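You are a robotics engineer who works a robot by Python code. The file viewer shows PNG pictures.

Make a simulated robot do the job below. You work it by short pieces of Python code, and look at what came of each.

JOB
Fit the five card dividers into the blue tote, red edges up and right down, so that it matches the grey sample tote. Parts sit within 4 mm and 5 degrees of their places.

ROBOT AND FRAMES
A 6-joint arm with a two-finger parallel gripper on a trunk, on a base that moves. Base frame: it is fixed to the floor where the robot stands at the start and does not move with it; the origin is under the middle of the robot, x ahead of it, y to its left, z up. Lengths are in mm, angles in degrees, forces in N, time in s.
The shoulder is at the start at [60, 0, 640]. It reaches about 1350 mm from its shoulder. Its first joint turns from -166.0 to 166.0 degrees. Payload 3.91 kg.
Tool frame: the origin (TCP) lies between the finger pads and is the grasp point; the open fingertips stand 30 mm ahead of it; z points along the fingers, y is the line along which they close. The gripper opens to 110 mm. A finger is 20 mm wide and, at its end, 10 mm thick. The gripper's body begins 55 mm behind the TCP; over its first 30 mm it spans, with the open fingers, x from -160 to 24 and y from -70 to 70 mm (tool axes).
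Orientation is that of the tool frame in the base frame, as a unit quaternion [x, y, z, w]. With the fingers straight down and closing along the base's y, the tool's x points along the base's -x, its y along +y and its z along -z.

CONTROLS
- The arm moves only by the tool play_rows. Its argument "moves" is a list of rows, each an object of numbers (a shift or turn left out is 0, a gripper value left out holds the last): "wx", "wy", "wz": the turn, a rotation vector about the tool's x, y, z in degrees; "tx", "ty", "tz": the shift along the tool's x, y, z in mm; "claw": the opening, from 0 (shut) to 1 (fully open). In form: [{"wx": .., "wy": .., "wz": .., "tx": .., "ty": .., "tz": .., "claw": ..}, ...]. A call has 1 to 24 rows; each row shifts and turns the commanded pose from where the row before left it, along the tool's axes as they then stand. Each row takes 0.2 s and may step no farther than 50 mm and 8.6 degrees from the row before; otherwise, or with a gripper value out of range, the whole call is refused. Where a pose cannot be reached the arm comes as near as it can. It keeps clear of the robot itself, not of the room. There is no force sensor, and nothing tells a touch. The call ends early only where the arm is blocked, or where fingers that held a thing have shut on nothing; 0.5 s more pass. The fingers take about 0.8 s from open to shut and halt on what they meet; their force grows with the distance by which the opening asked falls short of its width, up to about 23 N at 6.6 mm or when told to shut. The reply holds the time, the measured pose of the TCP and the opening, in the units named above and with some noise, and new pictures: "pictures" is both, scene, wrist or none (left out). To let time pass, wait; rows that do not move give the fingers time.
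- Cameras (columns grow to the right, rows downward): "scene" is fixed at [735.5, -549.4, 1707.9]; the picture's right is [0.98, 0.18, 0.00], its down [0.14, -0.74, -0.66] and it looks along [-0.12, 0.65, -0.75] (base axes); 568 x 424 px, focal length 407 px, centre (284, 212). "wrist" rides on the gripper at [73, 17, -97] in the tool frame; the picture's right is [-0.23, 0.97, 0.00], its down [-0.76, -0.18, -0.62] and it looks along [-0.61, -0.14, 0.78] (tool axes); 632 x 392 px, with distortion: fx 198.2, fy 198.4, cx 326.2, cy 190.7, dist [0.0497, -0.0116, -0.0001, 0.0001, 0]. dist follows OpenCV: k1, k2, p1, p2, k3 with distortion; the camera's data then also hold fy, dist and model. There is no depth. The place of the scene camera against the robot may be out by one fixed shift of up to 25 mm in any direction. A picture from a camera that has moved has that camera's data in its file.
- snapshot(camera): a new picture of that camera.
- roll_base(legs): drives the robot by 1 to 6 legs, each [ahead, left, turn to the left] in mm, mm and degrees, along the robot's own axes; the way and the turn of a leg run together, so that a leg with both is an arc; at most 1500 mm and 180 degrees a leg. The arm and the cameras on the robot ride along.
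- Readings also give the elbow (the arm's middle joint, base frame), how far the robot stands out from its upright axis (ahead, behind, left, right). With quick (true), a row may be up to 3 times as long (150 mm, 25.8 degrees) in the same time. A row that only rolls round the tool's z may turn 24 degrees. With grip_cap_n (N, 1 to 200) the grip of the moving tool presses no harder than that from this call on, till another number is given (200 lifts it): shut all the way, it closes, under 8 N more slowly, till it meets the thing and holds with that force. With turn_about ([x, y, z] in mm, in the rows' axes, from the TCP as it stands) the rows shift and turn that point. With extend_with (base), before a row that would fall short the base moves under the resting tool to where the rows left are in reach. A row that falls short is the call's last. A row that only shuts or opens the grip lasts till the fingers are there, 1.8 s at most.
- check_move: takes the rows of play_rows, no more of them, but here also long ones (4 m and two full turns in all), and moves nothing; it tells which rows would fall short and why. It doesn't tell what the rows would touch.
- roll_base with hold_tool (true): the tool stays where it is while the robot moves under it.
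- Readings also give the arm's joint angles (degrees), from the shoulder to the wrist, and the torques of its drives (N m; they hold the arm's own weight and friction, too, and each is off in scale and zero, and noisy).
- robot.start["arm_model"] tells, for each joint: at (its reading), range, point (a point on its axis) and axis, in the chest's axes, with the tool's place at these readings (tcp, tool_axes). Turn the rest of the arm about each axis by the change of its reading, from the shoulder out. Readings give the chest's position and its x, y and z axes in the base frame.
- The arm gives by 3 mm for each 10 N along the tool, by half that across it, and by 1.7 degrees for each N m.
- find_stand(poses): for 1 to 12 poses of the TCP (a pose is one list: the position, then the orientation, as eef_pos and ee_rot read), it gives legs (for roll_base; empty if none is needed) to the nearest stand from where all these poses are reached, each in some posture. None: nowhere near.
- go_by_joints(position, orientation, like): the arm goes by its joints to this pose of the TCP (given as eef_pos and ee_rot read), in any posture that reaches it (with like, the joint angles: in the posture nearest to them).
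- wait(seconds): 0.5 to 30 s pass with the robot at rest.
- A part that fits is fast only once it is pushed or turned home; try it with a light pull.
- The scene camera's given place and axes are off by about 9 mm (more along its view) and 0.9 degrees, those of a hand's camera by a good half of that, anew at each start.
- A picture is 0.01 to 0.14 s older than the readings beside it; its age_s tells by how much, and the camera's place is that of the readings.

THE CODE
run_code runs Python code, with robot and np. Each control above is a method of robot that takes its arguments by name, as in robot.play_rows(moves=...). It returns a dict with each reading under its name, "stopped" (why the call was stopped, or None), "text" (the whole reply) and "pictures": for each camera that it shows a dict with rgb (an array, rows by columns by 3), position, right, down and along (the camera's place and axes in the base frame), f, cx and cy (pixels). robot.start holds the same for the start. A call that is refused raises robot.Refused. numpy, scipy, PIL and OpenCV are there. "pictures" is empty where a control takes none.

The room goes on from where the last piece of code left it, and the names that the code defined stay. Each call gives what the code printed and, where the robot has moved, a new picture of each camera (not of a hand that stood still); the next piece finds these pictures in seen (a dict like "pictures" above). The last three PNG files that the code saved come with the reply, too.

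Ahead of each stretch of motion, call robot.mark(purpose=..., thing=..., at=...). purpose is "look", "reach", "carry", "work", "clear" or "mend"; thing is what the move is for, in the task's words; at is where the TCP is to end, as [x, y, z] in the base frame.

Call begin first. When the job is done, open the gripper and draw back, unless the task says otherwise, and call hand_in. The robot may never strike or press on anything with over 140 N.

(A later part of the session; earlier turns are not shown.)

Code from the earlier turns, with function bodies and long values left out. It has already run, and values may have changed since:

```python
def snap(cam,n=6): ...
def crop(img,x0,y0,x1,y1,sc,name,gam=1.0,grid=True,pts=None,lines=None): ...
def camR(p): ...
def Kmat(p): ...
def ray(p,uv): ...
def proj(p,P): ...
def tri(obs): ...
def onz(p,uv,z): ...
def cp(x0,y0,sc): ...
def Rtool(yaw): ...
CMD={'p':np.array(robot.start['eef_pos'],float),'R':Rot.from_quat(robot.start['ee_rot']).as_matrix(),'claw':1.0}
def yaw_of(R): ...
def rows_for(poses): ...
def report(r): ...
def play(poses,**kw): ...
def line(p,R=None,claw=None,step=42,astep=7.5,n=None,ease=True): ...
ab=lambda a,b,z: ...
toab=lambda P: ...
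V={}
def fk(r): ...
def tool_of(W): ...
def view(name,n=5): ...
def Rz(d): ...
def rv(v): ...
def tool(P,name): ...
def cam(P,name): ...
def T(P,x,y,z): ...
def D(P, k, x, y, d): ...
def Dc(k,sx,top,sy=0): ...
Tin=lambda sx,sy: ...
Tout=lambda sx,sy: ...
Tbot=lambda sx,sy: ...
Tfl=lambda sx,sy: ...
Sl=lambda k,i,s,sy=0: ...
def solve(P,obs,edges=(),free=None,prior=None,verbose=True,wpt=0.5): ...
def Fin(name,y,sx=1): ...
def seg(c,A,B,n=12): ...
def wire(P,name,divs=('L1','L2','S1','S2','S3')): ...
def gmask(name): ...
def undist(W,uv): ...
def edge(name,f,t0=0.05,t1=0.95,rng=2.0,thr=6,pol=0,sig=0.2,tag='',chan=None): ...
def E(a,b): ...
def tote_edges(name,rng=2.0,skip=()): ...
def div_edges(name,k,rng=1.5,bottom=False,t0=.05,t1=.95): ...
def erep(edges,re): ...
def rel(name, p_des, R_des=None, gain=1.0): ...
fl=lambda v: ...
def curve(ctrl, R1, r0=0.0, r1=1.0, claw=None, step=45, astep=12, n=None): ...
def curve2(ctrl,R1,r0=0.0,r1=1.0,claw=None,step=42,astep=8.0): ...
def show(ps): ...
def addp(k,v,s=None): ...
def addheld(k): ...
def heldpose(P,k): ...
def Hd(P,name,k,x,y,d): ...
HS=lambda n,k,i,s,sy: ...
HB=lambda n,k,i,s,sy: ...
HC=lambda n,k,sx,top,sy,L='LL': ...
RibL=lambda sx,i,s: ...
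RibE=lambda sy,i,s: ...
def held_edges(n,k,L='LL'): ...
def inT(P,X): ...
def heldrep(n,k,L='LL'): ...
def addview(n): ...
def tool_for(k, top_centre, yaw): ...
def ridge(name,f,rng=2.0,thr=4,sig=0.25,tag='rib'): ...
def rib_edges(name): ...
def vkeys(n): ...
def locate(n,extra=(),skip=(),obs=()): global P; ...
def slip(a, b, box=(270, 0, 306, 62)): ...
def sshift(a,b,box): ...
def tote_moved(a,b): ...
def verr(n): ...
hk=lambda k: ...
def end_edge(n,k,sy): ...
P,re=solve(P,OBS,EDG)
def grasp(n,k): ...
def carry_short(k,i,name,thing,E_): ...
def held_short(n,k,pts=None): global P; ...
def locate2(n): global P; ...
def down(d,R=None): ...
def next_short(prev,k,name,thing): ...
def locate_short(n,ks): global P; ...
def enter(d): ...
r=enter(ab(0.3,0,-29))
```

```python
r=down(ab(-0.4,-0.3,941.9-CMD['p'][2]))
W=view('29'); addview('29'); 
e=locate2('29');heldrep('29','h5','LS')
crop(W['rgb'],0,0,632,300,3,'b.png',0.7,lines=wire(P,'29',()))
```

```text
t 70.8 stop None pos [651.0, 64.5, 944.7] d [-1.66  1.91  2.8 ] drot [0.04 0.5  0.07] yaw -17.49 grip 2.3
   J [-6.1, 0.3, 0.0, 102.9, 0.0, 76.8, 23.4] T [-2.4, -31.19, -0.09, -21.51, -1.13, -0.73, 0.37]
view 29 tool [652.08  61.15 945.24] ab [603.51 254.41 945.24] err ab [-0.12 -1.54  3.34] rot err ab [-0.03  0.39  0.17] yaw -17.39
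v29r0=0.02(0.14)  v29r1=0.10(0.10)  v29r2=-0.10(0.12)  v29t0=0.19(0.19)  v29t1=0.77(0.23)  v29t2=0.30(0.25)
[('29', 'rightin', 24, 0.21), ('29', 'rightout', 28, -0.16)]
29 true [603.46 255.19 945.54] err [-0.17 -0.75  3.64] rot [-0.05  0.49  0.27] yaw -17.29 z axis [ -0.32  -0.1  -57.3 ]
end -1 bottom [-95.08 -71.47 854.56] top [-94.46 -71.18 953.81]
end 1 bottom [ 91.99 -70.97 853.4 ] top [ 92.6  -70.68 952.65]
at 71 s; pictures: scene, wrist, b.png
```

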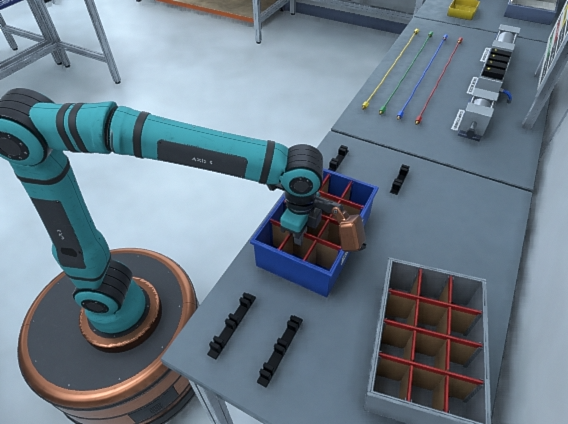

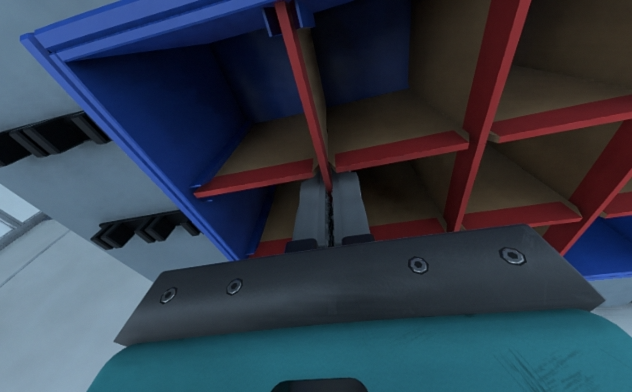

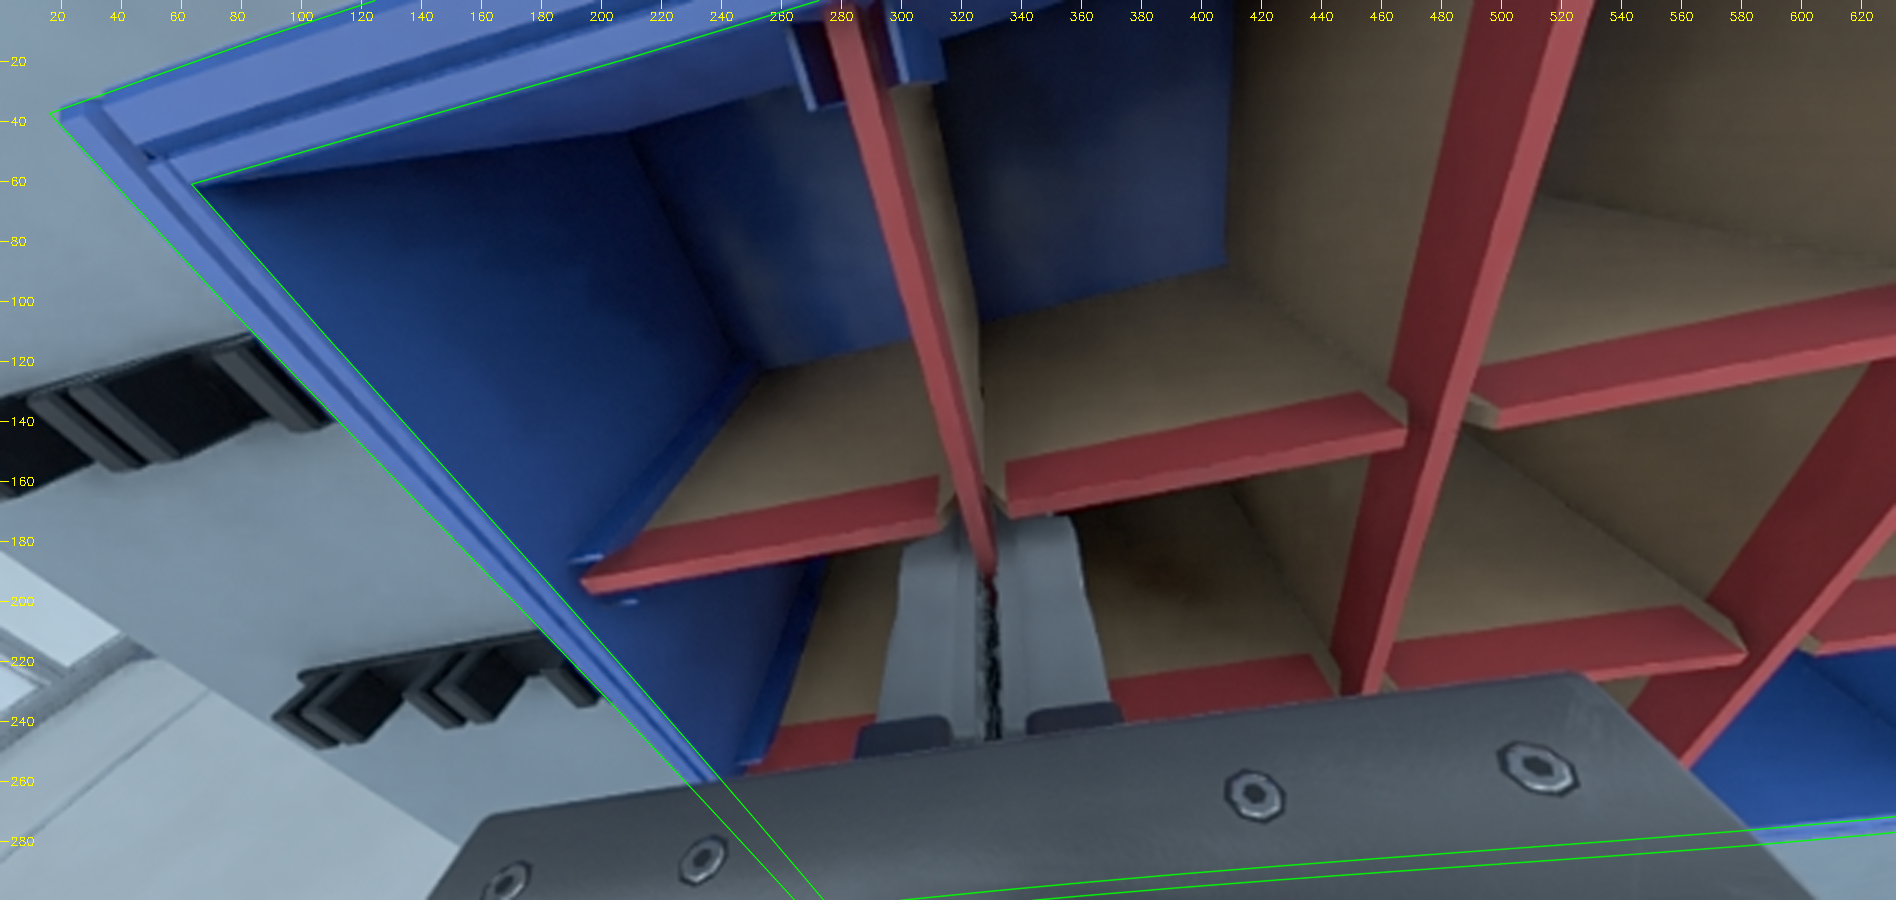

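```python
end=ab(525,285,1130)
robot.mark(purpose='clear',thing='third short card divider',at=fl(end))
ps=curve2([(CMD['p']+ab(0,0,115),(55,55)),(end,0)],CMD['R'])
ps=[(CMD['p'].copy(),CMD['R'],26/110)]+[(p,R,1.0 if p[2]>1040 else None) for p,R,c in ps];show(ps)
r=play(ps)
W=view('30'); addview('30'); V['S30']=snap('scene',8)
e=locate('30')
def grid(n):
    c=cam(P,n);z=P['zf']+P['H']
    return [seg(c,T(P,s*P['rs'],-143.5,z),T(P,s*P['rs'],143.5,z)) for s in(-1,1)]+[seg(c,T(P,-93.5,i*P['rl'],z),T(P,93.5,i*P['rl'],z)) for i in(-1,0,1)]
crop(W['rgb'],200,60,500,250,6,'a.png',0.7,lines=grid('30'))
crop(V['S30']['rgb'],235,150,505,424,5,'b.png',0.7)
try: tote_moved('S','S30')
except Exception as ex: print('covered')
```

```text
[603.63 255.95 941.9 ] -17.6 | [603.63 255.95 958.22] -17.6 | [603.63 255.95 990.75] -17.6 | [ 600.58  257.08 1031.23] -17.6 | [ 585.25  262.74 1068.62] -17.6 | [ 559.24  272.35 1098.17] -17.6 | [ 536.34  280.81 1119.46] -17.6 | [ 525.  285. 1130.] -17.6 | 8
t 73.1 stop None pos [586.2, 113.8, 1131.6] d [-0.2  -0.14  1.6 ] drot [-0.13  0.18  0.2 ] yaw -17.36 grip 110.0
   J [-12.3, -4.7, 0.0, 88.8, -0.2, 96.0, 29.7] T [-2.39, -24.45, -0.2, -24.99, -0.85, -0.03, 0.31]
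view 30 tool [ 587.23  111.39 1130.25] ab [ 526.56  282.82 1130.25] err ab [ 1.56 -2.18  0.25] rot err ab [-0.2   0.19  0.2 ] yaw -17.37
v30r0=-0.05(0.08)  v30r1=-0.09(0.09)  v30r2=0.03(0.05)  v30t0=0.90(0.40)  v30t1=-0.08(0.39)  v30t2=-1.10(0.22)
[('30', 'nearbot', 50, 0.02), ('30', 'farin', 42, -0.12), ('30', 'farout', 41, -0.03), ('30', 'rightin', 50, -0.06), ('30', 'rightout', 28, 0.15), ('30', 'leftin', 29, -0.1), ('30', 'leftout', 31, 0.05), ('30', 'rL-11-1', 1, 0.14), ('30', 'rE-1-1-1', 1, -0.08), ('30', 'rE-11-1', 1, 0.07), ('30', 'rL-1-11', 1, -0.14), ('30', 'rL-101', 1, 0.13), ('30', 'rL-111', 1, -0.22), ('30', 'rE-1-11', 1, 0.17), ('30', 'rE1-1-1', 1, 0.11), ('30', 'rE1-11', 1, -0.26)]
NR [-0.36  0.03] [-0.73 -0.47  0.  ]
FR [ 0.06 -0.04] [ 0.08  0.17 -0.  ]
FL [-0.09  0.02] [-0.17 -0.18  0.  ]
at 73 s; pictures: scene, wrist, a.png, b.png
```

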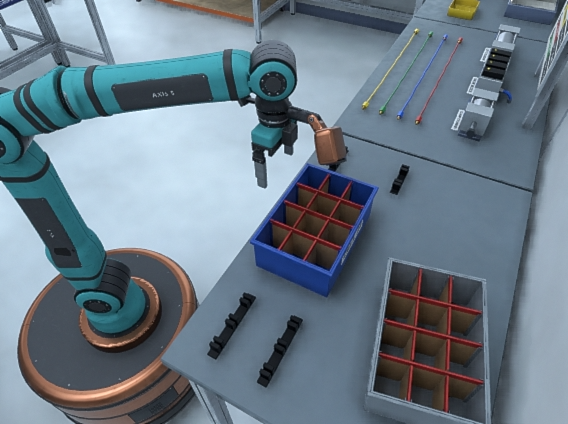

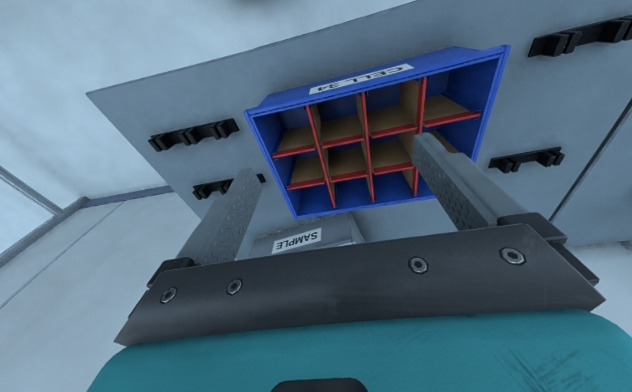

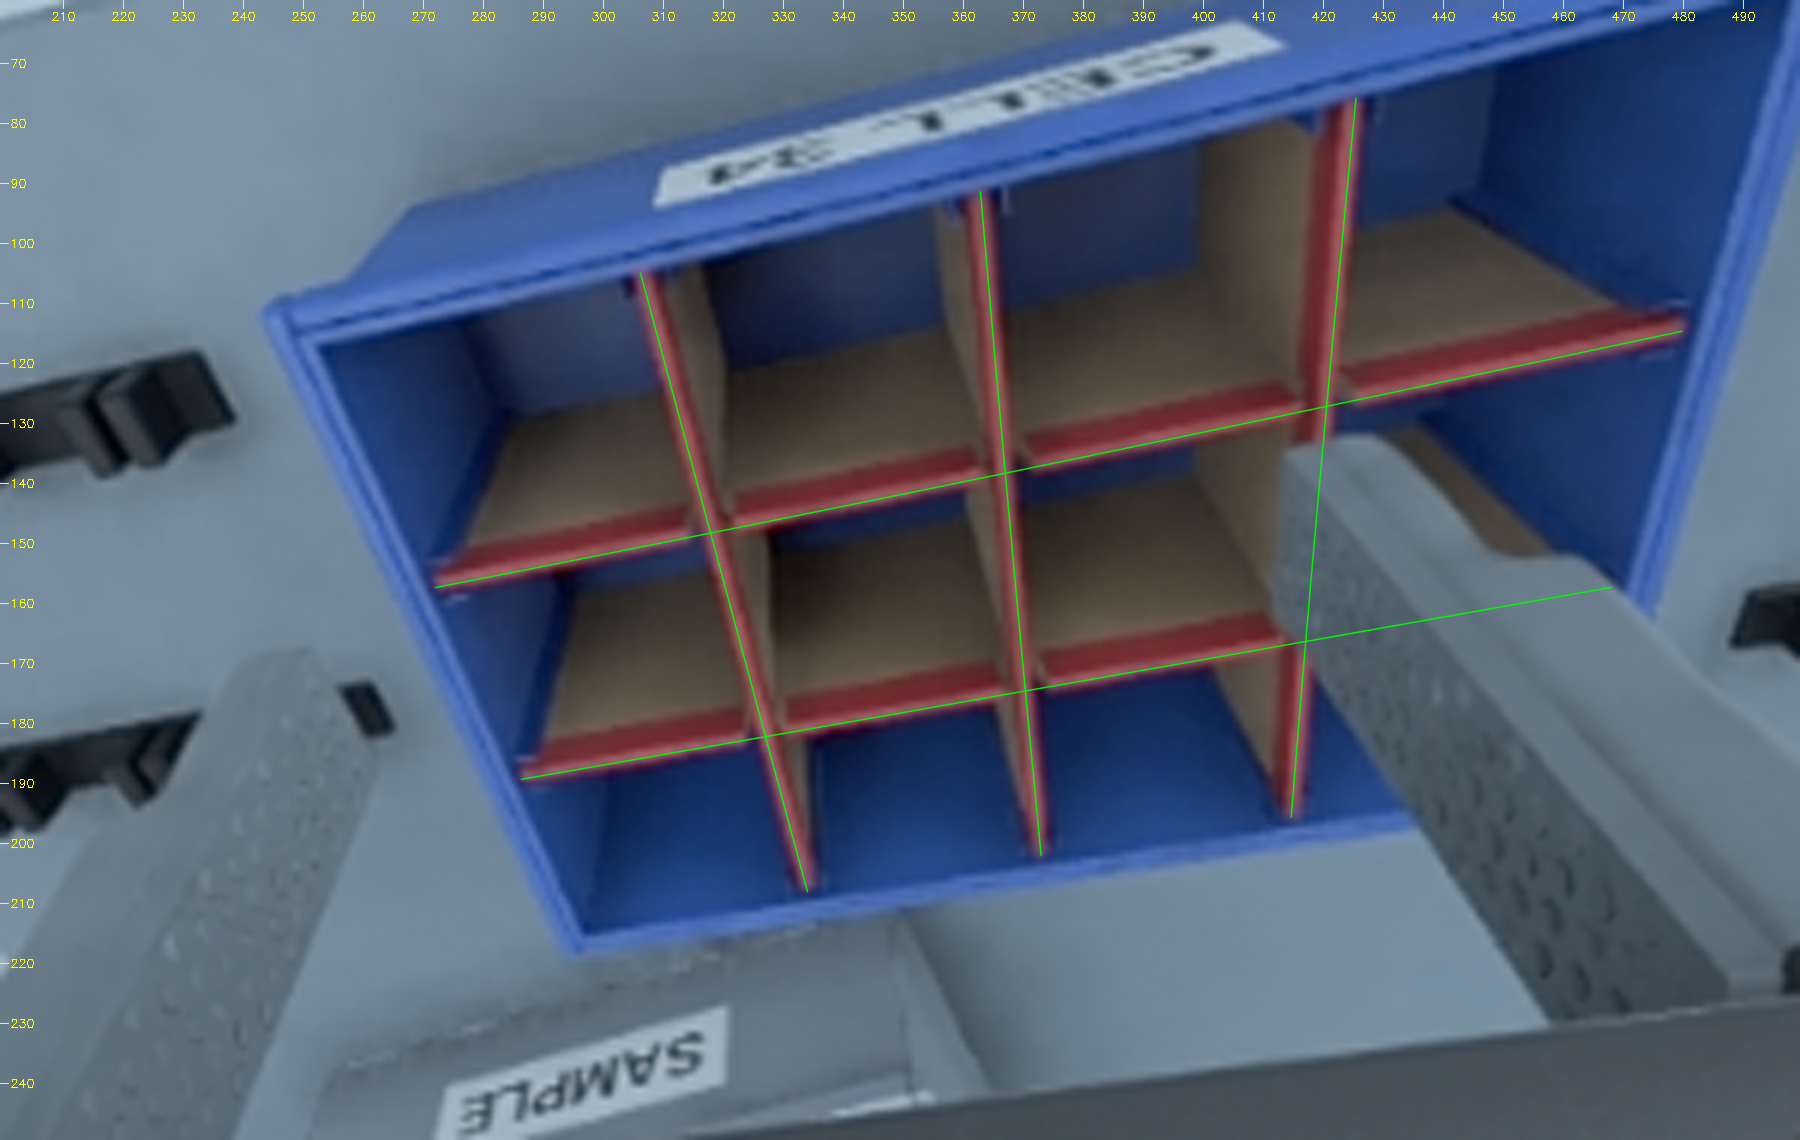

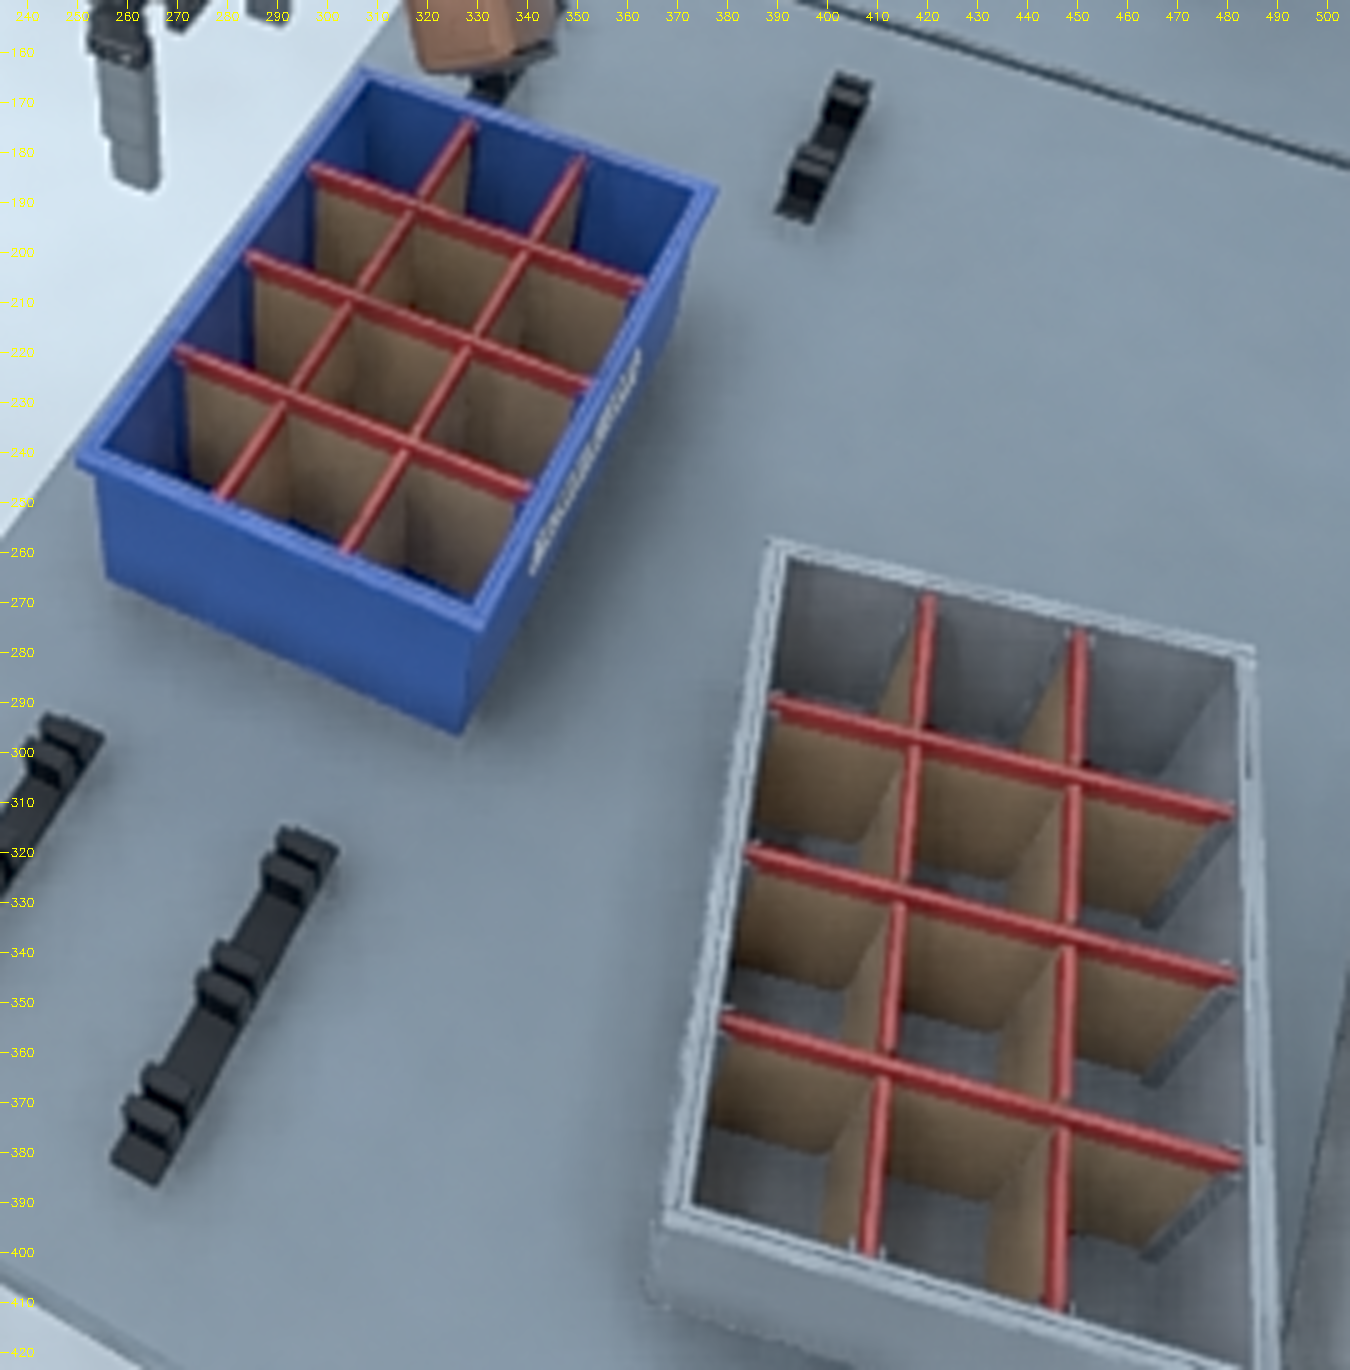

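Request:
hand_in()

```text
Handed in.
```

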